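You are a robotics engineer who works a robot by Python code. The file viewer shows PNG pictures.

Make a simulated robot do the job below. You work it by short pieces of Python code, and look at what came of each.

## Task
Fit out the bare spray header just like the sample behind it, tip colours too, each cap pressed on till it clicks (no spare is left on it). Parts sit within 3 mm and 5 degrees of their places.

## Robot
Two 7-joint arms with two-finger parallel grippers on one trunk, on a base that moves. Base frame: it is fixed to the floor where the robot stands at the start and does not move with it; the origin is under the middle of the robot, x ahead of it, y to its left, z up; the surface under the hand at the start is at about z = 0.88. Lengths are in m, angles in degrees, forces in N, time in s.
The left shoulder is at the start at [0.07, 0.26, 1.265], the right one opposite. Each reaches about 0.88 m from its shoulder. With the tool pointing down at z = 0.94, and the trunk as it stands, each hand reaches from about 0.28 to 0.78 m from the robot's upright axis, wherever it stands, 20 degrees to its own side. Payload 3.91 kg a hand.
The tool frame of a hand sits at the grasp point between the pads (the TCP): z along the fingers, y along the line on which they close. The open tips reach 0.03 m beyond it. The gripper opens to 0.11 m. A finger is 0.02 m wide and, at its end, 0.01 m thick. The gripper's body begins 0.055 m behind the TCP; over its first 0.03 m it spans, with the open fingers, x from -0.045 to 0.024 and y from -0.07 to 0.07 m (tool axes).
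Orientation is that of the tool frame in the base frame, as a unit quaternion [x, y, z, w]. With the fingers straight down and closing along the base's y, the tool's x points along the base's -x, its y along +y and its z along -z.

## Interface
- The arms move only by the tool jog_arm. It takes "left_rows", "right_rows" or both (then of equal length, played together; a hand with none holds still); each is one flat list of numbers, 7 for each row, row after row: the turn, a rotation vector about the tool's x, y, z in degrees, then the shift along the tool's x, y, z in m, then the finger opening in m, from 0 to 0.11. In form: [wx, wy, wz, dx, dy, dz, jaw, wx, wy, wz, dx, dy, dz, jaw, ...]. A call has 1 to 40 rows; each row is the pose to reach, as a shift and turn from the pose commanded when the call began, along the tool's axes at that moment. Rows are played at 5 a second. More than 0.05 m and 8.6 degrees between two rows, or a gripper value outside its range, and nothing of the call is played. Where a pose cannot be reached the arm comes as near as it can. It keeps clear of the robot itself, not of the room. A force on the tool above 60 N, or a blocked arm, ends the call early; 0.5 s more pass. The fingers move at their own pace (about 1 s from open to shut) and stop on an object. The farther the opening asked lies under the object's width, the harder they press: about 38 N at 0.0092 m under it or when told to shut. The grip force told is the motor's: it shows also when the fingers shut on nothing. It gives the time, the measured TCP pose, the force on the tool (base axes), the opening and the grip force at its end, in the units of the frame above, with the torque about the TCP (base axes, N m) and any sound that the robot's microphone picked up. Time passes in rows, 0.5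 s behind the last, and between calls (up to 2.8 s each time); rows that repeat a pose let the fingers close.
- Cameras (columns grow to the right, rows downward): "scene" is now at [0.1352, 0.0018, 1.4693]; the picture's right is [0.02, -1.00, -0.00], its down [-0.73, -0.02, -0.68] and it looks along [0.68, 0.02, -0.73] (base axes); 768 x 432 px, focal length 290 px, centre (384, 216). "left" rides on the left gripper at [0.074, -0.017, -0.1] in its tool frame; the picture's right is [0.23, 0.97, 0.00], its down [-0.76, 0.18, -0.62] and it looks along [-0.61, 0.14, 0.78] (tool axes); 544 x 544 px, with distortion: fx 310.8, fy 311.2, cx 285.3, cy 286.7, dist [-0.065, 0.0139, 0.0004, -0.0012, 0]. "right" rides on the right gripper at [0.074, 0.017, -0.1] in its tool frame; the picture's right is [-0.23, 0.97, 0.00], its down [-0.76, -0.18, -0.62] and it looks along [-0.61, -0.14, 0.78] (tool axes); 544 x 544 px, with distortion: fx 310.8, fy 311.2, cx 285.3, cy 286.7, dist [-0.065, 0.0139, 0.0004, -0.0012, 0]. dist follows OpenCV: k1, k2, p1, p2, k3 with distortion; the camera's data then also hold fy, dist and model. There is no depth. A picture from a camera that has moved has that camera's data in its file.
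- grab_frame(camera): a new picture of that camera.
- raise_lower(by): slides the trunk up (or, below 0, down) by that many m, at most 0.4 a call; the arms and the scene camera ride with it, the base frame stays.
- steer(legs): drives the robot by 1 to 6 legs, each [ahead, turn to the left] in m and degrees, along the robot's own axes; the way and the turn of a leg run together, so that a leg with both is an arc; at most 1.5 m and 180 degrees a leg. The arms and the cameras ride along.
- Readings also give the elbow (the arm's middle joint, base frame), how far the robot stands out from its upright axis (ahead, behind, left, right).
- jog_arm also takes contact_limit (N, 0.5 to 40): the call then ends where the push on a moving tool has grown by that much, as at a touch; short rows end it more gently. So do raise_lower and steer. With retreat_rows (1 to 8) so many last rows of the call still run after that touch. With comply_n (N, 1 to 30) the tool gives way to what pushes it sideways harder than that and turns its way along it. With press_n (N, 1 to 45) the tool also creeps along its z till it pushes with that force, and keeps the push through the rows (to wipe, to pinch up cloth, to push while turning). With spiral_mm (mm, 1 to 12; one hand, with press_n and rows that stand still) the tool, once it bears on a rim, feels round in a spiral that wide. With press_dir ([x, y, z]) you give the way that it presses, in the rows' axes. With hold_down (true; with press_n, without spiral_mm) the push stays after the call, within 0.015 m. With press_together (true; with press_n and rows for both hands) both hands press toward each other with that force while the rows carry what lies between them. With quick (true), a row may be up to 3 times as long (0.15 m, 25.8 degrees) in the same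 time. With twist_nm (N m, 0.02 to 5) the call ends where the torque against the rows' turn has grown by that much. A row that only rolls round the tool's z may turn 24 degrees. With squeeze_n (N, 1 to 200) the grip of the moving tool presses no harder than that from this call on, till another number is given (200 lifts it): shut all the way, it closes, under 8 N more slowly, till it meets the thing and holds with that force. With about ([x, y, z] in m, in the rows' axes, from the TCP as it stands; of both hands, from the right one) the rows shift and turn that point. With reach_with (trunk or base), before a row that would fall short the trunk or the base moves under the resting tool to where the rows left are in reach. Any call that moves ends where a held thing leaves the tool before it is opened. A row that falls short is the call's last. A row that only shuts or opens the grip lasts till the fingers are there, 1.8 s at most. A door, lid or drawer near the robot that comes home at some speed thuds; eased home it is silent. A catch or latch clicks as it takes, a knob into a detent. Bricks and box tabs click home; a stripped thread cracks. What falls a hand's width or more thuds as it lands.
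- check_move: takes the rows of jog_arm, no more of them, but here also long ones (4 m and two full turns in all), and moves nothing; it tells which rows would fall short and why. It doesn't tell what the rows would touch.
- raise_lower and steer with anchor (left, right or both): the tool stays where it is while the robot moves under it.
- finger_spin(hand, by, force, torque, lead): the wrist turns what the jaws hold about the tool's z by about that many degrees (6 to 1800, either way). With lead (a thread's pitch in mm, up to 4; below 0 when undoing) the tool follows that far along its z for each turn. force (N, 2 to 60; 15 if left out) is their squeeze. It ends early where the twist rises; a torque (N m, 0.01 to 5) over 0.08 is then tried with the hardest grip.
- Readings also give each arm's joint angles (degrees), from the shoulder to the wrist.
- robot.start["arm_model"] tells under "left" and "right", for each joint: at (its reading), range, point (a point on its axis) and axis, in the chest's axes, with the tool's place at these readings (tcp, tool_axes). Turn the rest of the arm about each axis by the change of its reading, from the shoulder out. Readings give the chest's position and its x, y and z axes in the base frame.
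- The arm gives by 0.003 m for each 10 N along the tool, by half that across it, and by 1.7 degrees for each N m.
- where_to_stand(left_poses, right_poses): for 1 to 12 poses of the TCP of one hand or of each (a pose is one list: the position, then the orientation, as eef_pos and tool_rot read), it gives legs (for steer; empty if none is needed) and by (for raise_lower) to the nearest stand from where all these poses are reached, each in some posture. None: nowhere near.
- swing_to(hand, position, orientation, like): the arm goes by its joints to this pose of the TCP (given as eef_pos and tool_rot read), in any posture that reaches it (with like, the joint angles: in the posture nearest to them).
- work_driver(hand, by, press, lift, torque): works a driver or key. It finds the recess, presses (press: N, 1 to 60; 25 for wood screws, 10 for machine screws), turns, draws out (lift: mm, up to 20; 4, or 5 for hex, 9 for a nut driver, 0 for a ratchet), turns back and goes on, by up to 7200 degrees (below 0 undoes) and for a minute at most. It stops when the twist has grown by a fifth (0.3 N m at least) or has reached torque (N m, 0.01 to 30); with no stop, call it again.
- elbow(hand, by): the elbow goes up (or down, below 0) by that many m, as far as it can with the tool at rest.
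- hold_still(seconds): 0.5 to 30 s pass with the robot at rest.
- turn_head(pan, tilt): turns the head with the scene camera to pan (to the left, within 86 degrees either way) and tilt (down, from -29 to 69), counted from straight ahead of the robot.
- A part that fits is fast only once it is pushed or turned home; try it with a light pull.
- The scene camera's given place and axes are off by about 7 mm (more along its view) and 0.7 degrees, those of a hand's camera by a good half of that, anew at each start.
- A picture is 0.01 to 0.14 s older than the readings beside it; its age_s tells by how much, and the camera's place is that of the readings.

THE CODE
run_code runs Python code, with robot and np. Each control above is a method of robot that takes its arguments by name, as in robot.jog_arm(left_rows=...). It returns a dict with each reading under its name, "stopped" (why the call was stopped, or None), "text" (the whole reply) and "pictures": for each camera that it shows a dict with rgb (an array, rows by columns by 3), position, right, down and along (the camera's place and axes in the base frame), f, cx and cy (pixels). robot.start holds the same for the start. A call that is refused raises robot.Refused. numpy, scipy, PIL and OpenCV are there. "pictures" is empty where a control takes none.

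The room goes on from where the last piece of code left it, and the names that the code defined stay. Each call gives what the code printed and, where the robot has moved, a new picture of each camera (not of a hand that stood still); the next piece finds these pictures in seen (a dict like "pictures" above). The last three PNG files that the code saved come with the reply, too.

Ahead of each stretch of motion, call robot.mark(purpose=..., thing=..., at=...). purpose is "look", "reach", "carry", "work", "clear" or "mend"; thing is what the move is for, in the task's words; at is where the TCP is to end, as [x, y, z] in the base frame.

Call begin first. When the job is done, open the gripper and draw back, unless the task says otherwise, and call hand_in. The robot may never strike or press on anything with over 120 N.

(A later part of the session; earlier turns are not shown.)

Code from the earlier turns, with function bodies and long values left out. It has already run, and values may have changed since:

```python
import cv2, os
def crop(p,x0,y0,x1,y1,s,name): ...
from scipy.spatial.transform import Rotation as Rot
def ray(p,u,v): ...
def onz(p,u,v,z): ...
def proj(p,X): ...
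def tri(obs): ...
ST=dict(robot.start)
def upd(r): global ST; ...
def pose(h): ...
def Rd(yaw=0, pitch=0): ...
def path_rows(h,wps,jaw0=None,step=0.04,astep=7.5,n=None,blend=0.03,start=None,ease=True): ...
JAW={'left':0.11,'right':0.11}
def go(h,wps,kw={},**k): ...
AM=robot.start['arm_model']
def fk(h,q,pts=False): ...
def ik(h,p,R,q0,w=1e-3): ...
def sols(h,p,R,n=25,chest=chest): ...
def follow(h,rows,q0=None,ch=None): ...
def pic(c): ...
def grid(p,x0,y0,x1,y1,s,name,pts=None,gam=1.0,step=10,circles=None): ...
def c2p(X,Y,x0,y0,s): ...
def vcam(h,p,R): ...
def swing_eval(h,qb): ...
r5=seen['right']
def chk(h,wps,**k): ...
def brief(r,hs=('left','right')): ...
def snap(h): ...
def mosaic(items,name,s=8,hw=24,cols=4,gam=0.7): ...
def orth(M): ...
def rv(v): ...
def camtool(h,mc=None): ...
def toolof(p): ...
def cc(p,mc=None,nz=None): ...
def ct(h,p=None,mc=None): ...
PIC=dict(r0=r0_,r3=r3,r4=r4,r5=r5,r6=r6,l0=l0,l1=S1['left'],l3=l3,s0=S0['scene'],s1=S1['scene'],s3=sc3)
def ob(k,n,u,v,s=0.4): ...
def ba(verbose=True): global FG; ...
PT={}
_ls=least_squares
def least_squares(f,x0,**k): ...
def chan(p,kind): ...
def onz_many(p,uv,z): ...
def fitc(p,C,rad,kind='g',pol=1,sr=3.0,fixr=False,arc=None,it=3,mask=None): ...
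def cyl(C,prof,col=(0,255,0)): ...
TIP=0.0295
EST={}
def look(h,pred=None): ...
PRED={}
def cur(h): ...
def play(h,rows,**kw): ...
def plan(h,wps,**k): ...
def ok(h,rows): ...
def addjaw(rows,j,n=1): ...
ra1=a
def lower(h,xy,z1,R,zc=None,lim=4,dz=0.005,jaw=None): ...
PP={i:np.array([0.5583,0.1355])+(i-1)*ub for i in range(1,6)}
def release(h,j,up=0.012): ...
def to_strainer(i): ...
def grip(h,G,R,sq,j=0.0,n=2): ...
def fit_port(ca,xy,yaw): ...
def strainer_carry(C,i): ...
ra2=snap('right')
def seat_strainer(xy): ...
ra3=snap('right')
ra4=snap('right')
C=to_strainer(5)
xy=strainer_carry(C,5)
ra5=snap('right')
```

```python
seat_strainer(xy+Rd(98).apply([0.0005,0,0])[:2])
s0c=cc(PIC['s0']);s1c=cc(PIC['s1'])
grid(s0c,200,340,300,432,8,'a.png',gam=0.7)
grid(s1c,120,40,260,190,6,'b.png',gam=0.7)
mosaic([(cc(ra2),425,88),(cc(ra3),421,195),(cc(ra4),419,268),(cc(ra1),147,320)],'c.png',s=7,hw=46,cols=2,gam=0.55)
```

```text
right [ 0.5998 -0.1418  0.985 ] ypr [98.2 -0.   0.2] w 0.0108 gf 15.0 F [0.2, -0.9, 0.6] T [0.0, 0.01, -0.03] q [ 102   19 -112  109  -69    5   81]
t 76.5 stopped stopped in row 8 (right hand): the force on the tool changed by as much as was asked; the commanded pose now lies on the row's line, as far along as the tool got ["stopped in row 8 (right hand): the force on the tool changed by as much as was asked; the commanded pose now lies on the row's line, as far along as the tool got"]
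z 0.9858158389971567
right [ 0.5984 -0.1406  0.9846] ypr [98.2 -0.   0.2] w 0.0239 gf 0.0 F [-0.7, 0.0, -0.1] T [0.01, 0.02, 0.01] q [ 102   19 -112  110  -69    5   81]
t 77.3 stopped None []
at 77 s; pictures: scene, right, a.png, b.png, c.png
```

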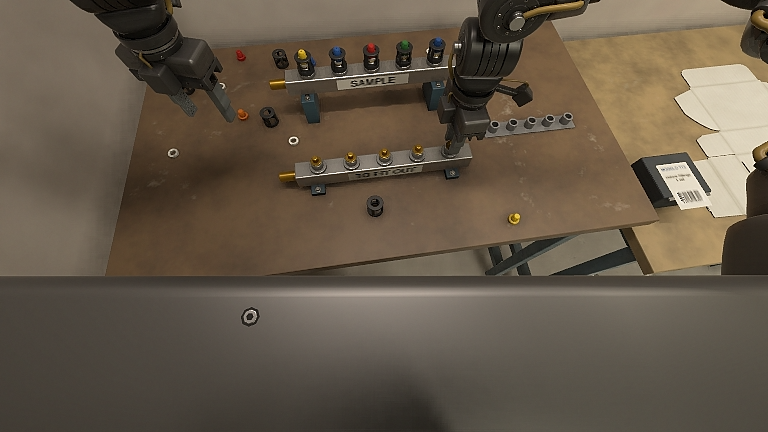

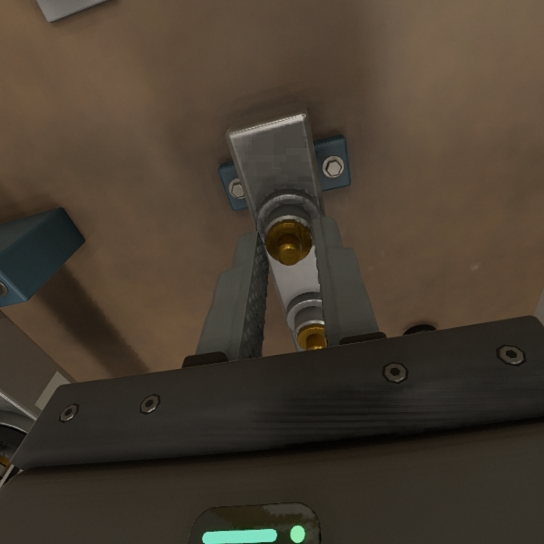

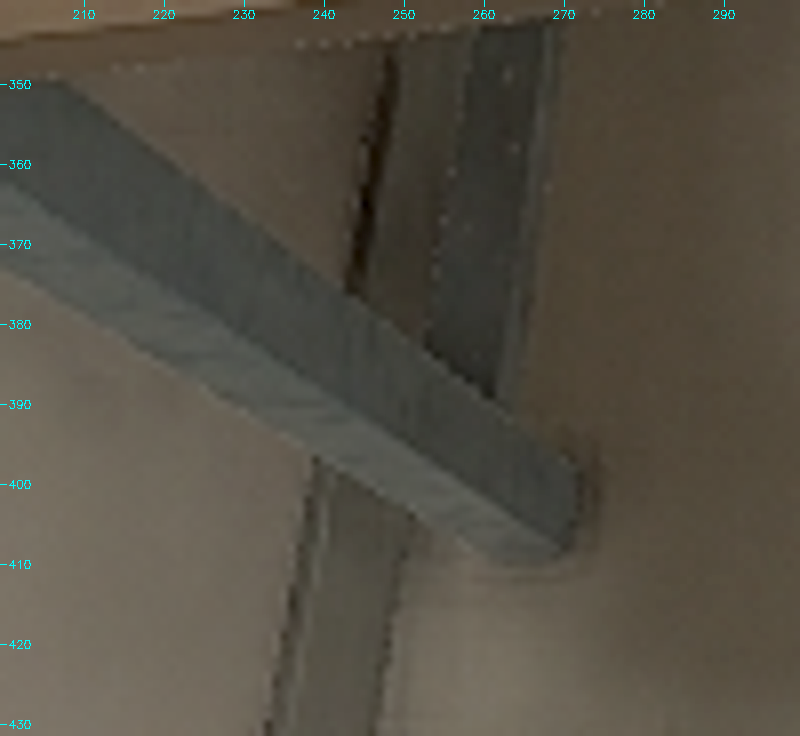

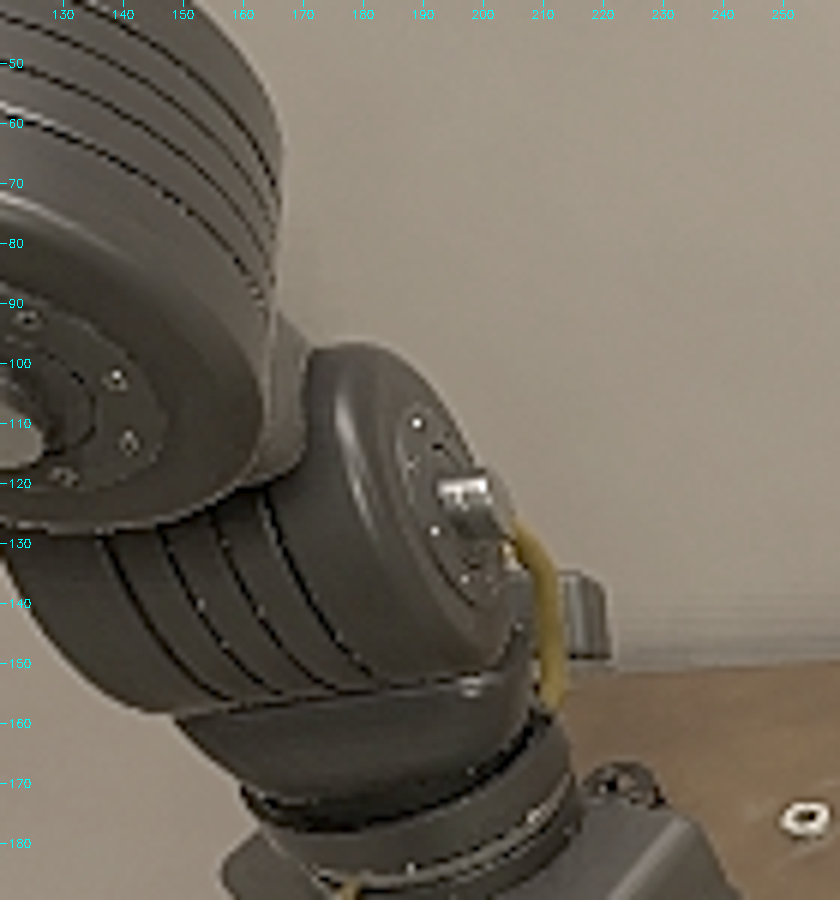

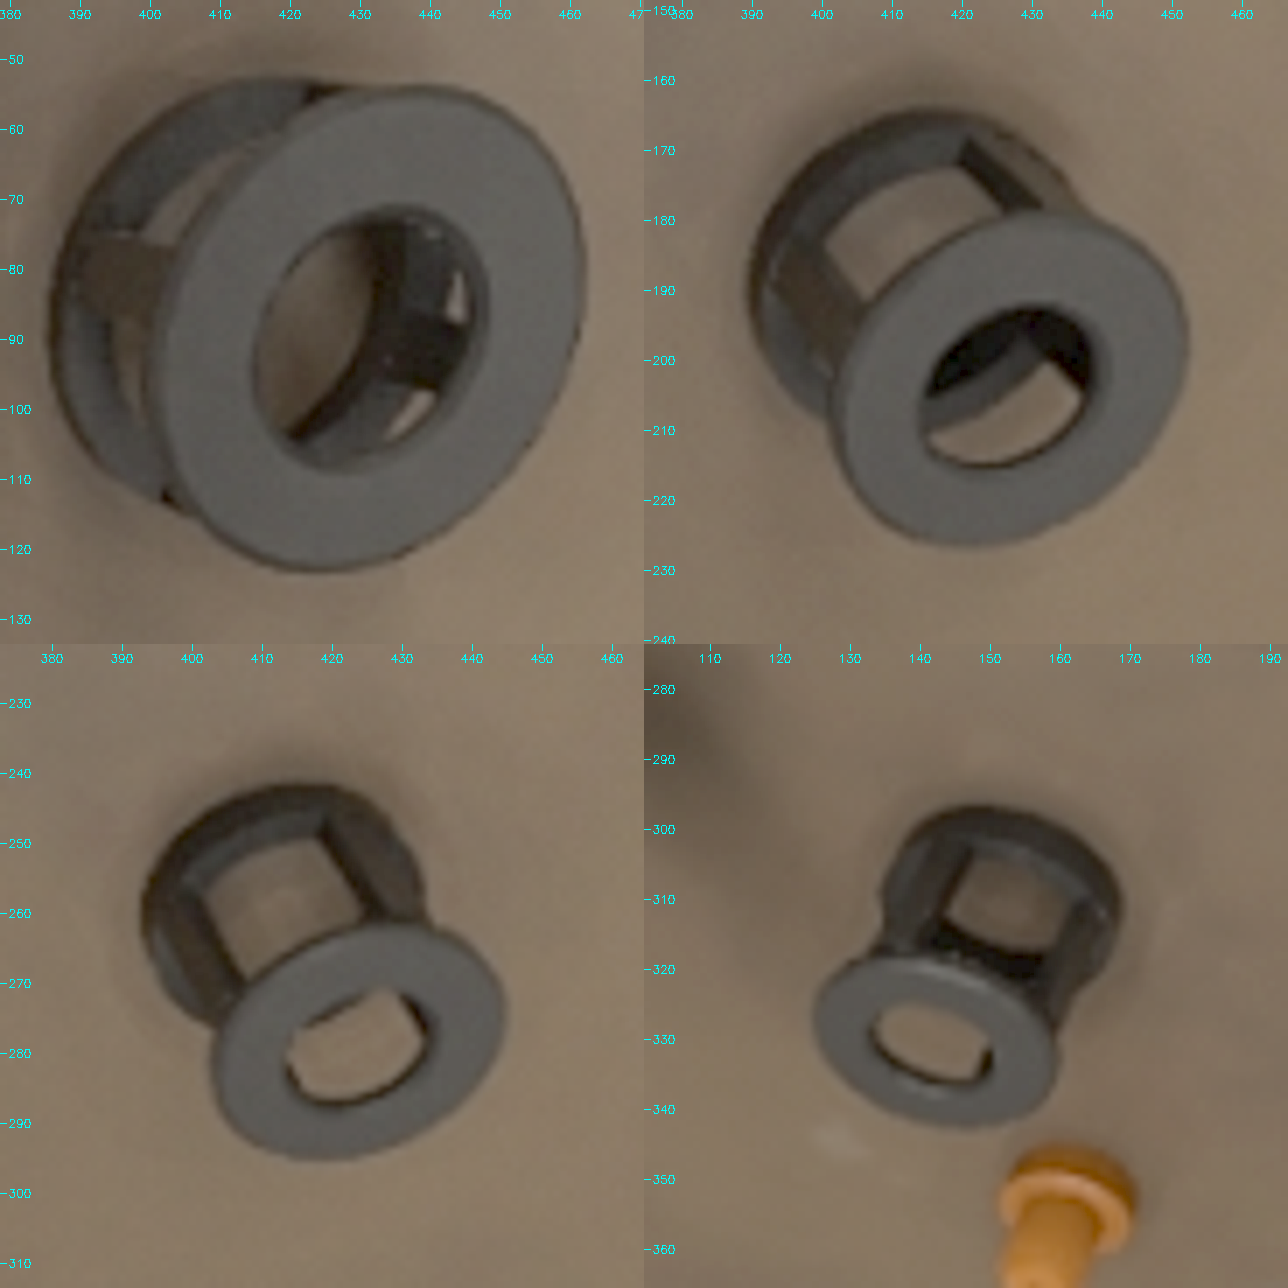

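```python
th=np.radians(8.2);U=np.array([np.cos(th),np.sin(th)]);V=np.array([-np.sin(th),np.cos(th)])
for uv in [(246.3,430),(250,406)]:
    X=onz(s0c,*uv,0.0);print('wall foot',X,X[:2]@V)
for uv in [(108,355),(204,153),(521,133.5),(647,291)]:
    X=onz(s0c,*uv,0.882);print('table',X,X[:2]@U,X[:2]@V)
# room corner line
o1,d1=ray(s0c,170,112);print('corner',[ (o1+d1*t).round(3).tolist() for t in [(0.6-o1[:2]@V)/(d1[:2]@V),(0.58-o1[:2]@V)/(d1[:2]@V)]])
for z in (0.915,0.9185,0.921):
    print(z,[fitc(cc(p),[0.4835,0.017,z],0.009,'g',-1,sr=3)[:2] for p in (ra2,)],[fitc(cc(p),[0.4835,0.017,z],0.017,[1,0,-1.1],-1,sr=3,arc=(135,100))[:2] for p in (ra2,ra3,ra4)])
SB=np.array([0.1975*U[0],0.1975*U[1]])
def posts(C,ang,z0,z1,r=0.0155):
    return [[C[0]+r*np.cos(np.radians(ang+90*k)),C[1]+r*np.sin(np.radians(ang+90*k)),z] for k in range(4) for z in np.linspace(z0,z1,3)]
cs=cc(r5)
def capw(C,zb): return cyl(C,[(zb,0.017),(zb+0.012,0.017),(zb+0.0365,0.017),(zb+0.0365,0.009)])
items=[]
for i in (5,4,3,1):
    C=PP[i]+0.2*U;uv=proj(cs,[*C,1.018])[0]
    items.append((cs,uv[0],uv[1],posts(C,8.2+45,1.013,1.03),capw(C,0.998)+cyl(C,[(1.043,0.004)])))
mosaic(items,'a.png',s=7,hw=50,cols=2,gam=0.55)
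```

```text
wall foot [0.2786 0.5572 0.    ] 0.5117857339354426
wall foot [0.3618 0.5695 0.    ] 0.5120614202400975
table [0.2994 0.5298 0.882 ] 0.3719217720793325 0.48170805478196593
table [0.9508 0.6311 0.882 ] 1.0310895658287913 0.48905770585388586
table [ 1.113  -0.5031  0.882 ] 1.0298407549622022 -0.6566633249651772
table [ 0.4593 -0.5912  0.882 ] 0.37025070858251247 -0.6507015345096986
corner [[1.063, 0.759, 0.97], [1.033, 0.735, 0.986]]
0.915 [(array([0.4828, 0.0163, 0.915 ]), np.float64(0.009679674133881915))] [(array([0.4832, 0.0162, 0.915 ]), np.float64(0.01728429799508899)), (array([0.4825, 0.0172, 0.915 ]), np.float64(0.017231775816005393)), (array([0.4823, 0.018 , 0.915 ]), np.float64(0.01740274671424895))]
0.9185 [(array([0.4842, 0.0159, 0.9185]), np.float64(0.00951399459611283))] [(array([0.4845, 0.0158, 0.9185]), np.float64(0.01695555751840105)), (array([0.4841, 0.0156, 0.9185]), np.float64(0.01694497933589786)), (array([0.484 , 0.0152, 0.9185]), np.float64(0.017102899387972475))]
0.921 [(array([0.4852, 0.0156, 0.921 ]), np.float64(0.009397102819950962))] [(array([0.4855, 0.0155, 0.921 ]), np.float64(0.016748972710349405)), (array([0.4852, 0.0144, 0.921 ]), np.float64(0.016736014593769027)), (array([0.4853, 0.0131, 0.921 ]), np.float64(0.016905470335919874))]
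at 77 s; pictures: a.png
```

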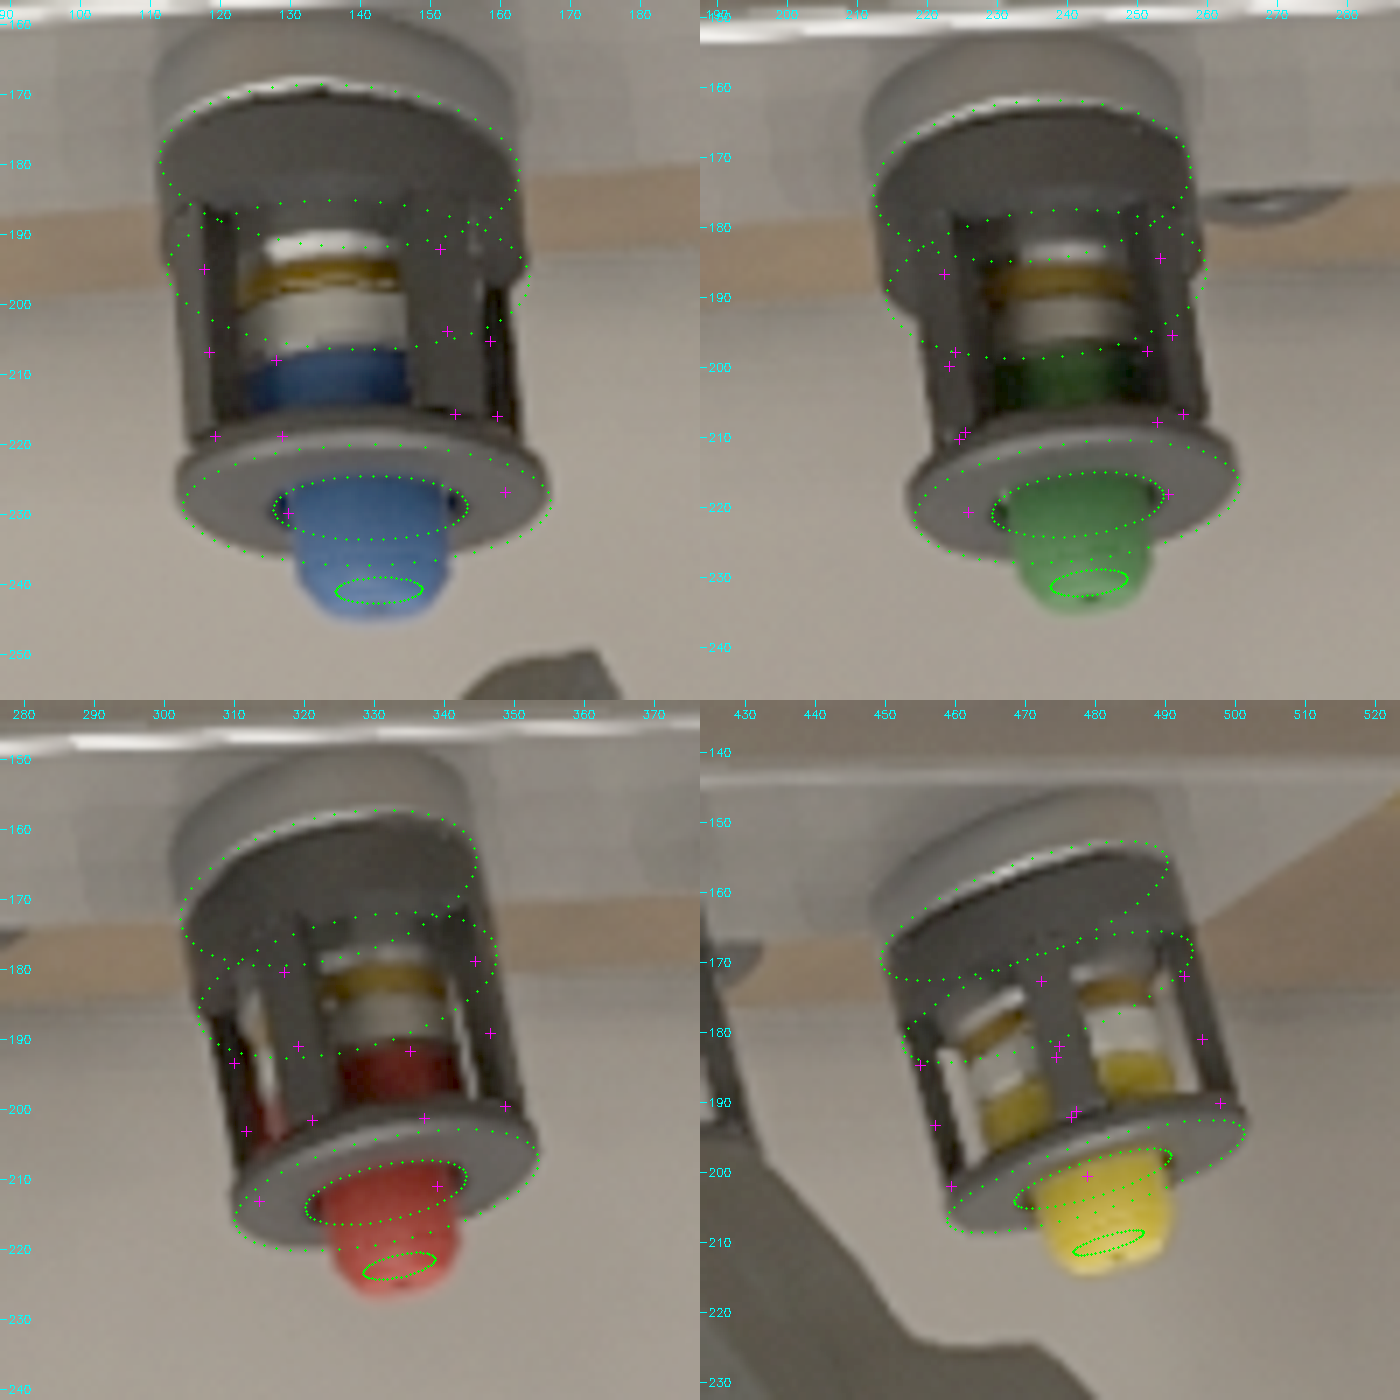

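```python
def ik3(h,p,R,j3,q0):
    rg=np.array(AM[h]['range'])[[0,1,3,4,5,6]];Rm=R.as_matrix()
    def full(x): return np.r_[x[:2],j3,x[2:]]
    def f(x):
        pp,RR=fk(h,full(x));return np.r_[(pp-p)*10,cv2.Rodrigues(Rm.T@RR)[0].ravel()]
    s=_ls(f,np.clip(np.delete(q0,2),rg[:,0]+2.1,rg[:,1]-2.1),bounds=(rg[:,0]+2,rg[:,1]-2),max_nfev=40)
    return full(s.x),np.linalg.norm(s.fun)
def study(h,base,tgt,yaw,j3s=(-100,-120,-140),zc=1.265,pitch=0):
    bx,by,hd=base;Rb=Rot.from_euler('z',hd,degrees=True);c=np.array([bx,by,zc]);out=[]
    for j3 in j3s:
        best=None
        for q7 in (0,100,-100):
            q,e=ik3(h,Rb.inv().apply(np.array(tgt)-c),Rb.inv()*Rd(yaw,pitch),j3,np.array([100,25,j3,80,-65,10,q7],float))
            if best is None or e<best[1]: best=(q,e)
            if e<2e-3: break
        q,e=best;pts=Rb.apply(fk(h,q,True)[2])+c
        out.append('%s ev=%.3f wv=%.3f'%(q.round().astype(int).tolist(),pts[3,:2]@V,pts[4,:2]@V) if e<2e-3 else 'X%.0f'%(e*100))
    return out
LP=dict(w1=[0.625,0.485,0.913],w2=[0.83,0.42,0.913],cD=[0.814,0.5,0.916],cB=[0.717,0.273,0.916],cC=[0.915,0.274,0.916],p1=[0.558,0.136,0.99],p3=[0.578,0,0.99])
for base in [(0.12,0,0),(0.25,-0.08,0),(0.30,-0.08,8),(0.30,0,0)]:
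    print(base)
    for n,t in LP.items(): print('  ',n,study('left',base,t,300))
```

```text
(0.12, 0, 0)
   w1 ['[85, 58, -100, 86, -75, -2, 58] ev=0.501 wv=0.393', '[96, 56, -120, 88, -65, 4, 62] ev=0.494 wv=0.386', '[106, 52, -140, 90, -53, 10, 68] ev=0.476 wv=0.382']
   w2 ['X18', 'X15', 'X10']
   cD ['X21', 'X18', 'X13']
   cB ['[86, 28, -100, 73, -77, 0, 75] ev=0.332 wv=0.168', '[95, 26, -120, 78, -63, 10, 83] ev=0.320 wv=0.161', '[103, 20, -140, 81, -46, 18, 93] ev=0.292 wv=0.160']
   cC ['X43', 'X40', 'X35']
   p1 ['[96, 21, -100, 118, -80, 1, 127] ev=0.285 wv=0.055', '[109, 17, -120, 119, -60, 4, 129] ev=0.261 wv=0.057', '[120, 7, -140, 120, -37, 7, 133] ev=0.209 wv=0.058']
   p3 ['[96, 0, -100, 98, -79, 4, 127] ev=0.148 wv=-0.081', '[109, -4, -120, 101, -56, 13, 134] ev=0.125 wv=-0.076', '[122, -14, -140, 103, -28, 19, 144] ev=0.076 wv=-0.069']
(0.25, -0.08, 0)
   w1 ['[83, 81, -100, 103, -74, -5, 51] ev=0.484 wv=0.396', '[99, 80, -120, 103, -69, -3, 53] ev=0.483 wv=0.394', '[114, 77, -140, 104, -63, -1, 54] ev=0.478 wv=0.392']
   w2 ['[85, 46, -100, 59, -76, 4, 43] ev=0.343 wv=0.292', '[93, 45, -120, 64, -65, 14, 51] ev=0.338 wv=0.281', '[101, 41, -140, 68, -52, 22, 61] ev=0.324 wv=0.274']
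   cD ['[84, 49, -100, 46, -77, 7, 28] ev=0.357 wv=0.369', '[91, 48, -120, 52, -67, 18, 37] ev=0.356 wv=0.355', '[99, 46, -140, 58, -54, 27, 48] ev=0.349 wv=0.347']
   cB ['[85, 51, -100, 108, -78, -7, 87] ev=0.367 wv=0.172', '[97, 48, -120, 109, -65, -4, 89] ev=0.355 wv=0.170', '[108, 42, -140, 111, -50, 0, 93] ev=0.327 wv=0.168']
   cC ['[84, 20, -100, 33, -79, 7, 44] ev=0.183 wv=0.132', '[90, 21, -120, 43, -68, 21, 56] ev=0.190 wv=0.117', '[96, 19, -140, 52, -52, 32, 72] ev=0.187 wv=0.114']
   p1 ['X21', 'X19', 'X17']
   p3 ['[97, 7, -100, 136, -79, -2, 158] ev=0.094 wv=-0.084', '[113, 1, -120, 135, -53, -3, 157] ev=0.062 wv=-0.085', '[128, -11, -140, 135, -25, -4, 156] ev=-0.004 wv=-0.086']
(0.3, -0.08, 8)
   w1 ['[83, 74, -100, 106, -75, -6, 53] ev=0.493 wv=0.398', '[98, 73, -120, 107, -68, -4, 55] ev=0.491 wv=0.395', '[112, 69, -140, 108, -59, -1, 57] ev=0.484 wv=0.392']
   w2 ['[85, 41, -100, 65, -76, 2, 47] ev=0.361 wv=0.295', '[94, 39, -120, 70, -65, 12, 55] ev=0.354 wv=0.284', '[101, 35, -140, 74, -50, 20, 64] ev=0.336 wv=0.277']
   cD ['[85, 44, -100, 54, -77, 5, 33] ev=0.380 wv=0.372', '[93, 43, -120, 59, -66, 16, 41] ev=0.377 wv=0.359', '[100, 40, -140, 64, -52, 24, 51] ev=0.366 wv=0.351']
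   cB ['[85, 43, -100, 112, -79, -9, 90] ev=0.374 wv=0.172', '[97, 40, -120, 113, -64, -5, 92] ev=0.360 wv=0.170', '[107, 33, -140, 114, -48, -1, 96] ev=0.326 wv=0.168']
   cC ['[85, 17, -100, 45, -78, 5, 51] ev=0.215 wv=0.135', '[91, 16, -120, 52, -66, 19, 62] ev=0.214 wv=0.122', '[98, 13, -140, 60, -49, 29, 76] ev=0.202 wv=0.119']
   p1 ['X26', 'X24', 'X22']
   p3 ['[98, -4, -100, 137, -77, -2, 162] ev=0.083 wv=-0.085', '[117, -11, -120, 137, -47, -4, 160] ev=0.041 wv=-0.087', 'X6']
(0.3, 0, 0)
   w1 ['[81, 81, -100, 124, -75, -12, 71] ev=0.559 wv=0.401', '[98, 80, -120, 124, -70, -11, 71] ev=0.557 wv=0.401', '[113, 78, -140, 124, -65, -11, 72] ev=0.553 wv=0.400']
   w2 ['[85, 50, -100, 87, -76, -2, 66] ev=0.437 wv=0.299', '[96, 48, -120, 89, -64, 4, 71] ev=0.427 wv=0.293', '[105, 43, -140, 91, -50, 10, 77] ev=0.404 wv=0.289']
   cD ['[85, 58, -100, 82, -76, 0, 54] ev=0.473 wv=0.379', '[96, 56, -120, 84, -66, 6, 59] ev=0.466 wv=0.372', '[106, 51, -140, 87, -53, 12, 65] ev=0.450 wv=0.367']
   cB ['[84, 43, -100, 122, -80, -12, 109] ev=0.396 wv=0.169', '[96, 39, -120, 123, -65, -10, 110] ev=0.379 wv=0.168', '[107, 32, -140, 123, -48, -8, 112] ev=0.340 wv=0.168']
   cC ['[86, 26, -100, 67, -78, 1, 71] ev=0.291 wv=0.140', '[94, 24, -120, 71, -64, 12, 79] ev=0.280 wv=0.132', '[102, 19, -140, 76, -47, 21, 90] ev=0.256 wv=0.130']
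   p1 ['X28', 'X26', 'X24']
   p3 ['X1', 'X1', 'X19']
at 77 s; pictures: none, as the robot has not moved
```

```python
print('capE',onz(cs,266,176.5,0.918), 'other',onz(cs,356,181,0.918))
import time
def feas(h,base,tgt,j3,zc):
    bx,by,hd=base;Rb=Rot.from_euler('z',hd,degrees=True);c=np.array([bx,by,zc])
    p=Rb.inv().apply(np.array(tgt)-c);rg=np.array(AM[h]['range'])[[0,1,3,4,5]]
    def full(x): return np.r_[x[:2],j3,x[2:],0]
    def f(x):
        pp,RR=fk(h,full(x));return np.r_[(pp-p)*10,RR[:2,2]]
    s=_ls(f,[100,25,80,-65,10],bounds=(rg[:,0]+3,rg[:,1]-3),max_nfev=25)
    if np.linalg.norm(s.fun)>3e-3: return None
    return (Rb.apply(fk(h,full(s.x),True)[2])+c)[3,:2]@V
LT=dict(w1=[0.625,0.485,0.913],w2=[0.83,0.42,0.913],cD=[0.814,0.5,0.916],cB=[0.717,0.273,0.916],cC=[0.915,0.274,0.916],b1=[0.92,0.2,0.92],p1=[0.558,0.136,0.99],p3=[0.578,0,0.99],p5=[0.598,-0.14,0.99])
RT=dict(w3=[0.994,-0.288,0.913],w5=[0.967,-0.132,0.913],tg=[0.949,-0.323,0.92],cE=[0.97,0.0,0.916],p2=[0.568,0.066,0.99],p5=[0.598,-0.14,0.99])
t0=time.time()
for zc in (1.265,1.42):
  for base in [(0.12,0,0),(0.28,-0.12,0),(0.30,-0.12,8),(0.30,-0.2,8),(0.30,-0.2,20),(0.30,-0.12,25),(0.30,-0.12,40)]:
    fm=lambda x:'--' if x is None else '%.2f'%x
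    print(zc,base,' '.join(n+':'+fm(feas('left',base,t,-120,zc)) for n,t in LT.items()),'|',' '.join(n+':'+fm(feas('right',base,t,-120,zc)) for n,t in RT.items()))
print(time.time()-t0)
```

```text
capE [0.9348 0.0311 0.918 ] other [0.9435 0.174  0.918 ]
1.265 (0.12, 0, 0) w1:0.49 w2:-- cD:-- cB:0.32 cC:-- b1:-- p1:0.26 p3:0.12 p5:-- | w3:-- w5:-- tg:-- cE:-- p2:-0.22 p5:-0.42
1.265 (0.28, -0.12, 0) w1:0.45 w2:0.33 cD:0.34 cB:0.35 cC:0.21 b1:0.17 p1:-- p3:-- p5:-0.08 | w3:-- w5:-- tg:-0.50 cE:-- p2:-- p5:-0.39
1.265 (0.3, -0.12, 8) w1:0.46 w2:0.32 cD:0.33 cB:0.35 cC:0.19 b1:0.15 p1:-- p3:-- p5:-- | w3:-0.49 w5:-0.36 tg:-0.56 cE:-- p2:-- p5:-0.35
1.265 (0.3, -0.2, 8) w1:0.38 w2:0.22 cD:-- cB:0.31 cC:0.10 b1:0.10 p1:-- p3:-- p5:-0.08 | w3:-0.49 w5:-- tg:-0.58 cE:-- p2:-- p5:-0.37
1.265 (0.3, -0.2, 20) w1:0.36 w2:-- cD:-- cB:0.28 cC:-- b1:-- p1:0.27 p3:0.10 p5:-- | w3:-0.55 w5:-0.42 tg:-0.61 cE:-- p2:-- p5:-0.33
1.265 (0.3, -0.12, 25) w1:0.43 w2:-- cD:-- cB:0.31 cC:-- b1:-- p1:0.25 p3:0.08 p5:-- | w3:-0.55 w5:-0.43 tg:-0.60 cE:-0.29 p2:-0.15 p5:--
1.265 (0.3, -0.12, 40) w1:0.37 w2:-- cD:-- cB:0.25 cC:-- b1:-- p1:0.24 p3:-- p5:-- | w3:-0.57 w5:-0.46 tg:-0.62 cE:-0.33 p2:-0.10 p5:--
1.42 (0.12, 0, 0) w1:0.45 w2:-- cD:-- cB:0.28 cC:-- b1:-- p1:0.26 p3:0.12 p5:-- | w3:-- w5:-- tg:-- cE:-- p2:-0.22 p5:-0.41
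1.42 (0.28, -0.12, 0) w1:0.42 w2:0.27 cD:-- cB:0.32 cC:-- b1:0.10 p1:0.25 p3:0.07 p5:-0.06 | w3:-- w5:-- tg:-- cE:-- p2:-- p5:-0.42
1.42 (0.3, -0.12, 8) w1:0.43 w2:0.25 cD:-- cB:0.32 cC:-- b1:-- p1:0.25 p3:0.08 p5:-0.05 | w3:-- w5:-- tg:-0.51 cE:-- p2:-- p5:-0.39
1.42 (0.3, -0.2, 8) w1:0.34 w2:-- cD:-- cB:0.27 cC:-- b1:-- p1:0.27 p3:0.10 p5:-0.05 | w3:-- w5:-- tg:-0.53 cE:-- p2:-- p5:-0.40
1.42 (0.3, -0.2, 20) w1:0.32 w2:-- cD:-- cB:0.25 cC:-- b1:-- p1:0.27 p3:0.12 p5:-0.03 | w3:-0.50 w5:-- tg:-0.57 cE:-- p2:-- p5:-0.36
1.42 (0.3, -0.12, 25) w1:0.39 w2:-- cD:-- cB:0.28 cC:-- b1:-- p1:0.27 p3:0.12 p5:-- | w3:-0.50 w5:-0.39 tg:-0.56 cE:-- p2:-0.16 p5:-0.33
1.42 (0.3, -0.12, 40) w1:0.30 w2:-- cD:-- cB:0.20 cC:-- b1:-- p1:0.26 p3:-- p5:-- | w3:-0.52 w5:-0.41 tg:-0.57 cE:-0.29 p2:-0.11 p5:--
9.541014909744263
at 77 s; pictures: none, as the robot has not moved
```

```python
lb=look('left');a=look('right')
def turn_path(h,wps,**k): return plan(h,wps,**k)
pl=cur('left')[0];pr=cur('right')[0]
W4=np.array([0.6607,0.2122])
# rows are relative to the call's first pose, so the turn is split at a half turn
yl=170
wl=[([0.62,0.26,1.04],Rd(260),0.045),([0.652,0.218,0.99],Rd(345),0.034)]
rl=plan('left',wl,astep=8.3,step=0.04,ease=False,blend=0.02)
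wr=[(pr+[0,0,0.04],Rd(98),0.024),([0.50,-0.24,1.01],Rd(98),0.028),([0.462,-0.277,0.975],Rd(98),0.028)]
rr=plan('right',wr,n=len(rl),blend=0.02)
print(len(rl));print(robot.check_move(left_rows=[float(x) for x in rl.ravel()],right_rows=[float(x) for x in rr.ravel()])['text'])
follow('left',rl[::4]);follow('right',rr[::5])
r2=plan('right',wr+[([0.462,-0.277,0.92],Rd(98),0.028)]);print(robot.check_move(right_rows=[float(x) for x in r2.ravel()])['text'])
```

```text
meas-pred mm [-0.9  0.  -0.8] [-0.01  0.01  0.05]
22
every row is in reach
[ 120.   41. -120.  117.  -71.   16.  -19.] 0.0001 [0.4608 0.4866 1.405 ]
[ 116.   39. -119.  115.  -71.   14.   13.] 0.0003 [0.4764 0.4744 1.3926]
[ 113.   36. -117.  112.  -71.   12.   45.] 0.0003 [0.4911 0.4616 1.3789]
[ 109.   34. -114.  109.  -72.   11.   76.] 0.0003 [0.5054 0.4477 1.3624]
[ 105.   31. -112.  105.  -73.    9.  107.] 0.0003 [0.5192 0.4326 1.3426]
[ 101.   29. -110.  100.  -74.    7.  138.] 0.0003 [0.5311 0.4169 1.3214]
[ 103.   19. -112.  110.  -69.    6.   81.] 0.0 [ 0.5507 -0.3574  1.3359]
[ 107.   23. -110.  117.  -71.    8.   84.] 0.0001 [ 0.5384 -0.3799  1.3594]
[ 107.   30. -111.  128.  -71.    4.   88.] 0.0001 [ 0.5215 -0.423   1.3561]
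[ 107.   36. -113.  138.  -71.   -1.   91.] 0.0001 [ 0.501  -0.4631  1.3477]
[ 109.   39. -127.  143.  -63.   -9.   89.] 0.0031 [ 0.4882 -0.4805  1.3504]
every row is in reach
at 77 s; pictures: scene
```

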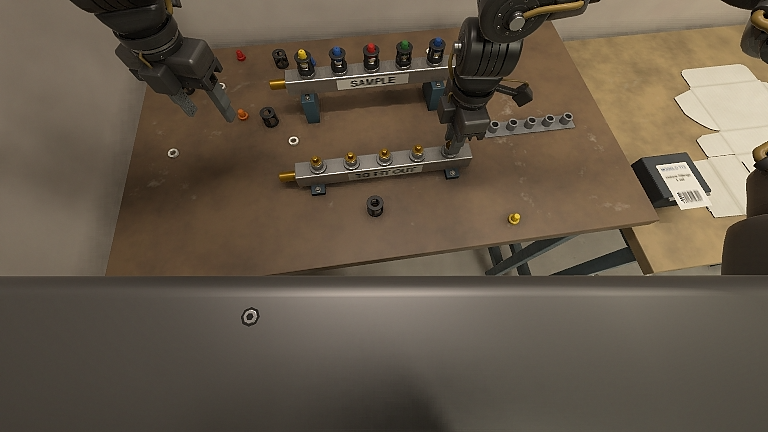

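```python
def play2(rl,rr,**kw):
    c={h:cur(h) for h in ('left','right')};rows={'left':np.array(rl),'right':np.array(rr)}
    fl={h+'_rows':[float(x) for x in rows[h].ravel()] for h in rows}
    t=robot.check_move(**fl)['text']
    if 'every row' not in t: raise RuntimeError(t)
    r=upd(robot.jog_arm(**fl,**kw))
    for h in rows:
        JAW[h]=float(rows[h][-1,6]);p0,r0=c[h]
        if r['stopped']: PRED[h]=None;EST[h]=None
        else: PRED[h]=(p0+r0.apply(rows[h][-1,3:6]),r0*Rot.from_rotvec(rows[h][-1,:3],degrees=True))
    brief(r);return r
wl=[([0.62,0.26,1.045],Rd(258),0.045),([0.657,0.215,0.985],Rd(345),0.034),([*W4,0.94],Rd(345),0.034)]
rl=plan('left',wl,astep=8.0,step=0.03,blend=0.015)
wr=[(pr+[0,0,0.04],Rd(98),0.024),([0.50,-0.24,1.01],Rd(98),0.028),([0.462,-0.277,0.985],Rd(98),0.028),([0.462,-0.277,0.95],Rd(98),0.028)]
rr=plan('right',wr,n=len(rl),blend=0.02)
robot.mark(purpose='reach',thing='seal (left hand) and yellow tip (right hand)',at=[*W4,0.913])
play2(rl,rr)
print(ST['left_elbow'],np.array(ST['left_elbow'][:2])@V)
lb=look('left');a=look('right');cl=cc(lb);ca=cc(a)
ZW=0.8865
f=fitc(cl,[*W4,ZW],0.011,'B',1,arc=[(75,40),(255,40),(345,60)]);f2=fitc(cl,[*W4,ZW],0.0067,'B',-1);print(f,f2,EST['left'][0])
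mosaic([(cl,283,225,None,cyl(f[0],[(ZW,0.011),(ZW,0.0067),(0.882,0.011)])),(ca,288,225,None,cyl([0.462,-0.277],[(0.882,0.011),(0.888,0.011),(0.888,0.0075),(0.9075,0.004)]))],'a.png',s=8,hw=52,cols=2)
```

```text
left [0.6621 0.2123 0.9393] ypr [-15.1   0.3   0.3] w 0.0341 gf 0.1 F [-0.4, 0.5, 0.3] T [-0.01, 0.04, 0.0] q [  96   25 -114   94  -69    4  143]
right [ 0.4619 -0.2765  0.9505] ypr [98.1  0.1 -0.2] w 0.0282 gf 0.0 F [0.5, -0.1, 0.6] T [-0.05, -0.04, -0.02] q [ 100   42 -120  142  -70  -14   87]
t 82.9 stopped None []
[0.5438, 0.3944, 1.2905] 0.31280613132097473
meas-pred mm [ 1.8  0.9 -0.8] [0.25 0.06 0.01]
meas-pred mm [-0.5  0.4  0.8] [ 0.06 -0.23  0.14]
(array([0.6599, 0.2122, 0.8865]), np.float64(0.01122808212052251), 0.1, 53) (array([0.66  , 0.2121, 0.8865]), np.float64(0.006692851250042222), 0.11, 72) [0.6618 0.2127 0.9395]
at 83 s; pictures: scene, right, left, a.png
```

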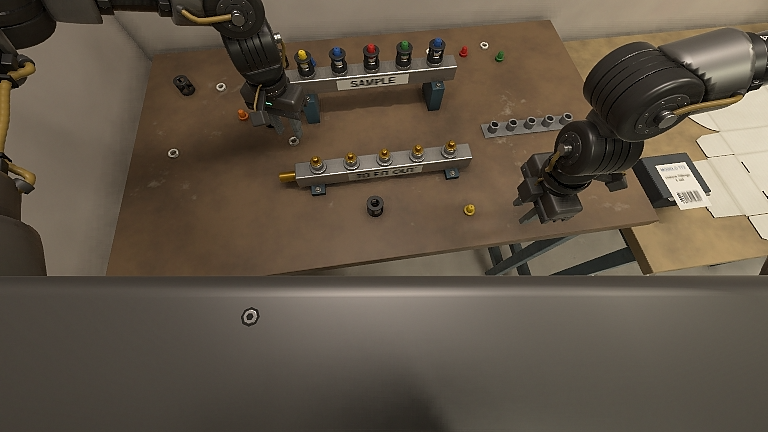

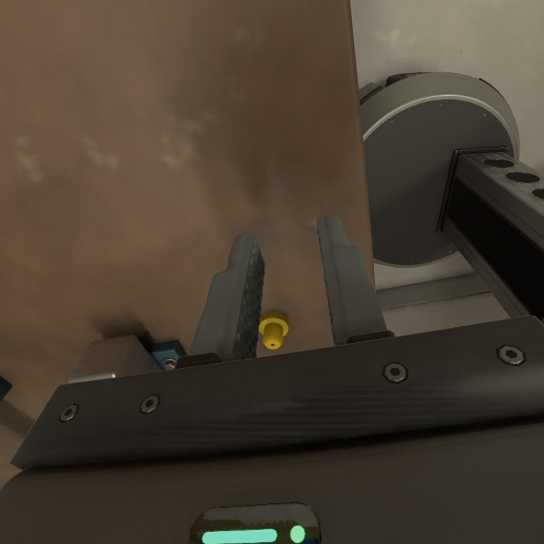

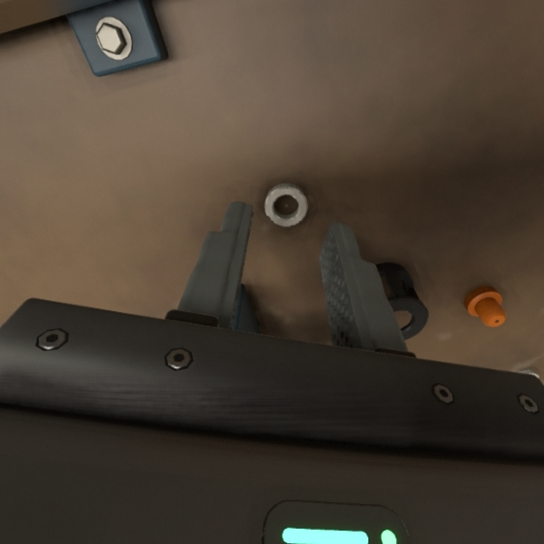

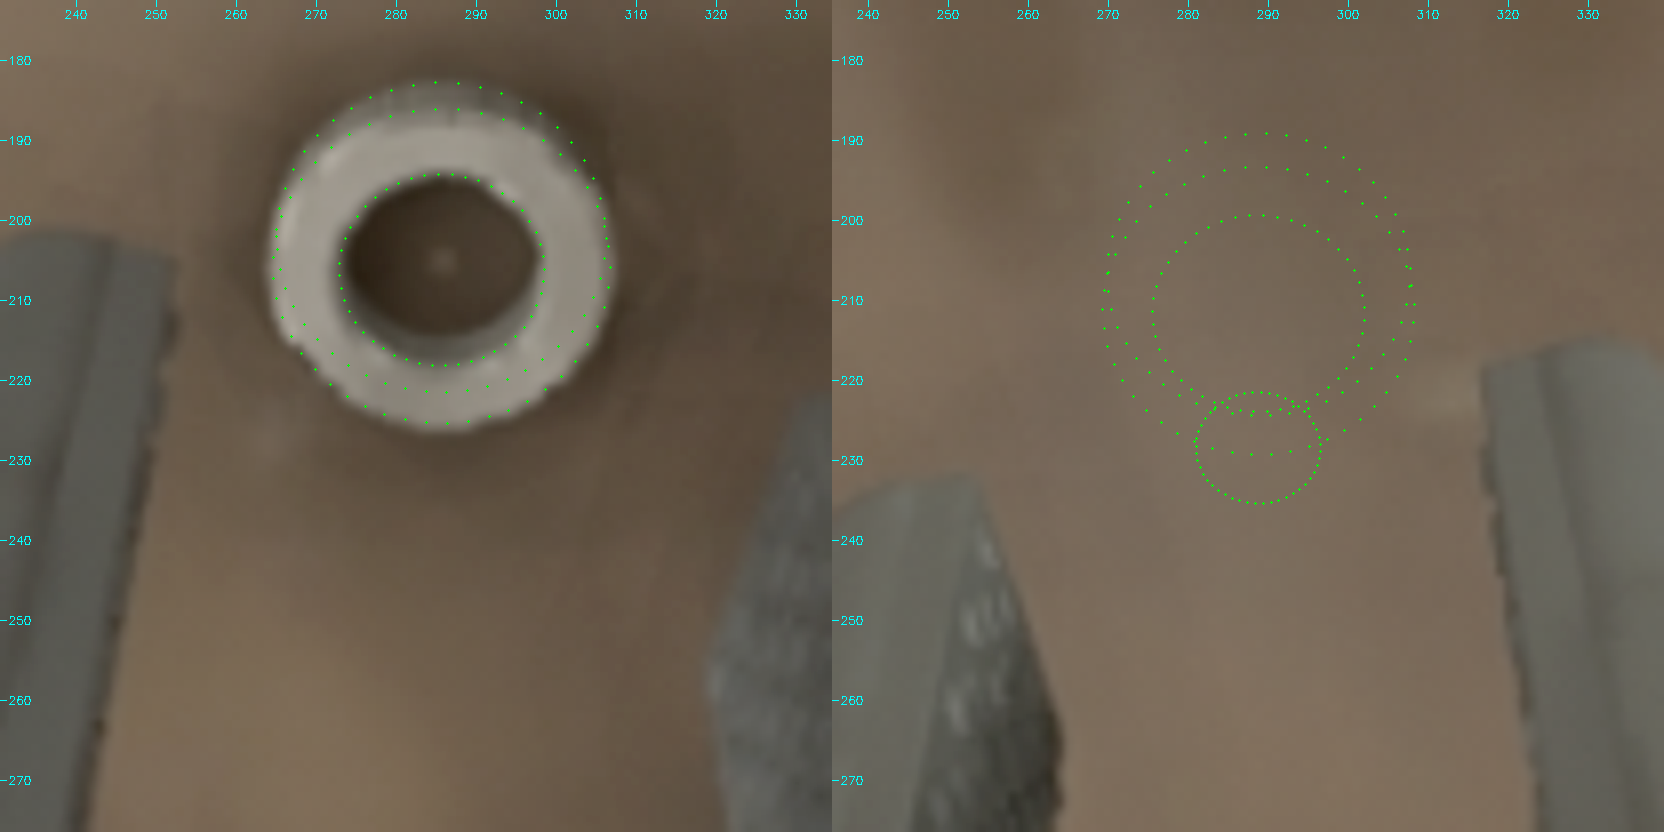

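```python
sN=snap('scene');csN=cc(sN)
Y=onz(ca,272.3,345,0.9075);print(Y,onz(csN,470,207.5,0.9075),onz(ca,274,324,0.888))
def tipw(C,zb=0.882): return cyl(C,[(zb,0.011),(zb+0.006,0.011),(zb+0.006,0.0075),(zb+0.0255,0.004)])
mosaic([(ca,274,330,None,tipw(onz(ca,274,324,0.888))),(cl,485,305,None,tipw(PT['to']))],'a.png',s=12,hw=32,cols=2)
for z in (0.15,0.2,0.25): print(z,onz(ca,457,150,z),onz(ca,438,230,z),onz(ca,505,152,z),onz(ca,435,97,z),onz(ca,400,265,z))
pts=[PT[n] for n in ('w1','w2','w3','w4','w5','cA','cD','tg','tr','to')]
grid(csN,150,20,560,240,3.5,'b.png',pts=pts,step=50)
```

```text
[ 0.481  -0.1873  0.9075] [ 0.4775 -0.1816  0.9075] [ 0.4805 -0.1881  0.888 ]
0.15 [ 0.0059 -0.0801  0.15  ] [0.0086 0.1734 0.15  ] [-0.1346 -0.0666  0.15  ] [ 0.0931 -0.2172  0.15  ] [0.1157 0.3055 0.15  ]
0.2 [ 0.0308 -0.0953  0.2   ] [0.0334 0.1441 0.2   ] [-0.1019 -0.0825  0.2   ] [ 0.1132 -0.2248  0.2   ] [0.1346 0.2689 0.2   ]
0.25 [ 0.0558 -0.1105  0.25  ] [0.0582 0.1149 0.25  ] [-0.0691 -0.0985  0.25  ] [ 0.1333 -0.2324  0.25  ] [0.1534 0.2323 0.25  ]
at 83 s; pictures: a.png, b.png
```

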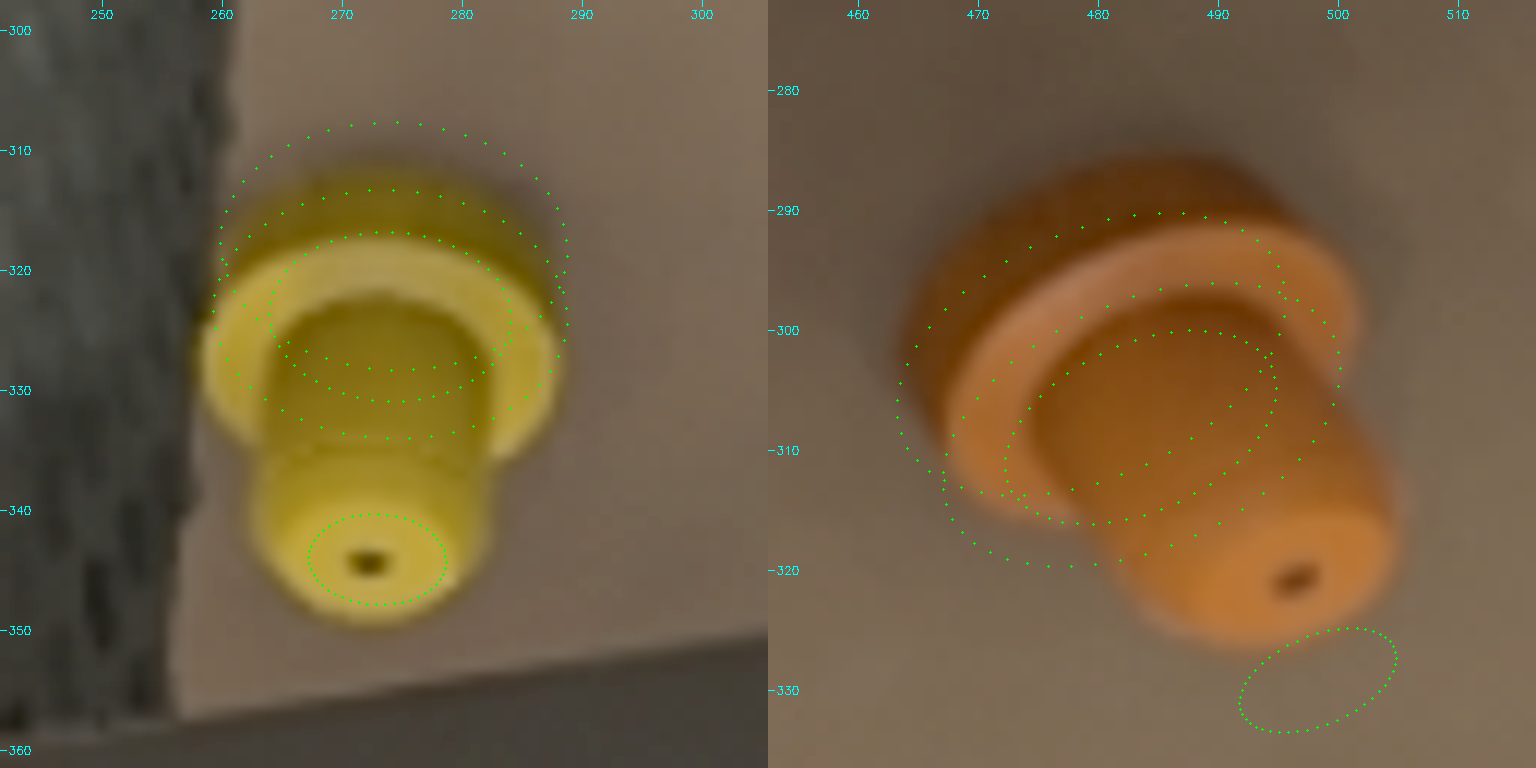

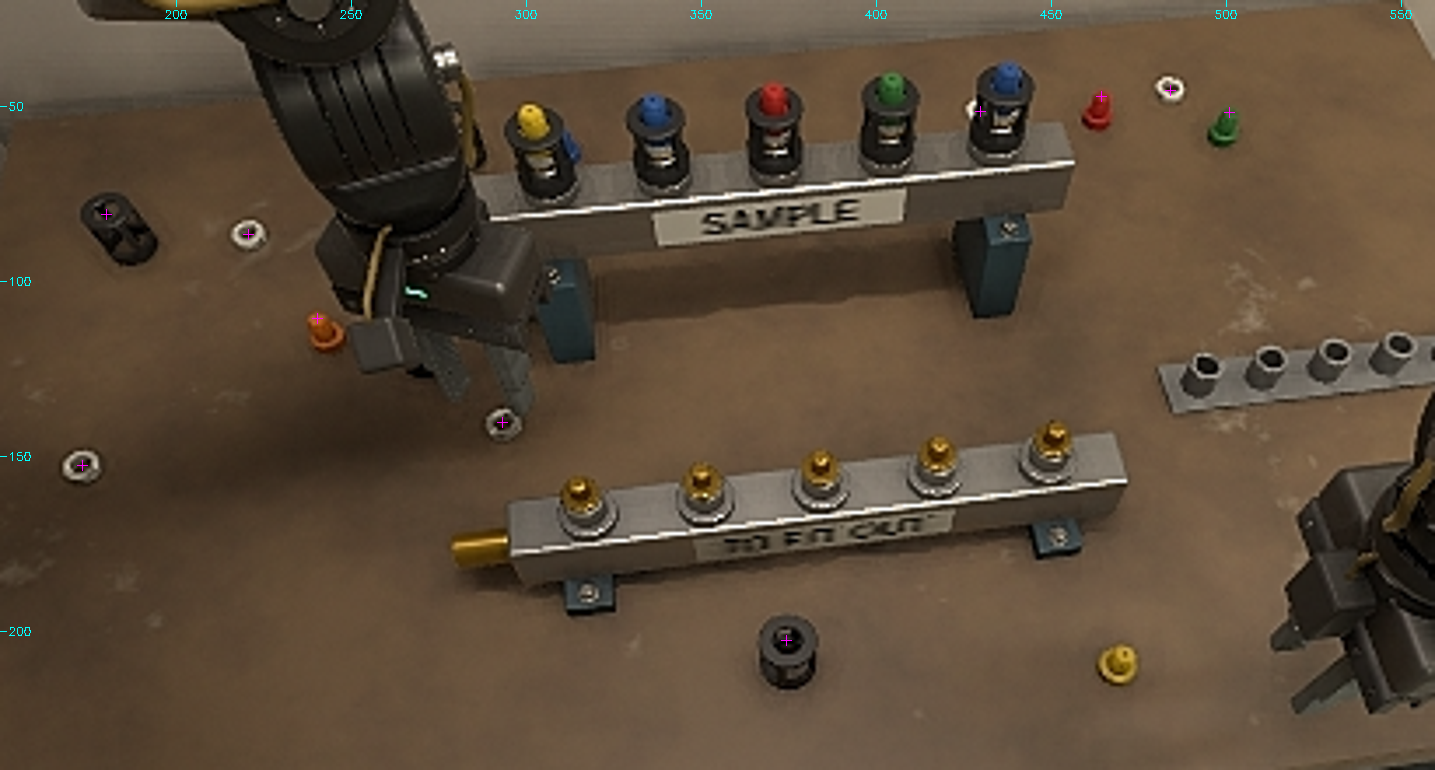

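```python
robot.mark(purpose='reach',thing='seal',at=[0.66,0.2121,0.912])
lower('left',[0.66,0.2121],0.8825+TIP,Rd(345),zc=0.925,lim=3)
lb=look('left');print(EST['left'][0]);cl=cc(lb)
f2=fitc(cl,[0.66,0.2121,ZW],0.0067,'B',-1);print(f2)
tp=EST['left'][0]
mosaic([(cl,283,225,None,cyl(f2[0],[(ZW,0.011),(ZW,0.0067),(0.882,0.011)]))],'a.png',s=8,hw=52,cols=1)
```

```text
left [0.6607 0.2103 0.9122] ypr [-14.9  -0.   -0.1] w 0.0341 gf 0.1 F [0.1, 0.6, -0.3] T [0.0, 0.03, 0.01] q [  94   24 -116   93  -65    2  143]
t 84.5 stopped None []
meas-pred mm [ 1.2 -1.4 -0.1] [-0.18 -0.09  0.02]
[0.6607 0.2112 0.912 ]
(array([0.66  , 0.2128, 0.8865]), np.float64(0.006657226546077985), 0.055, 65)
at 85 s; pictures: scene, left, a.png
```

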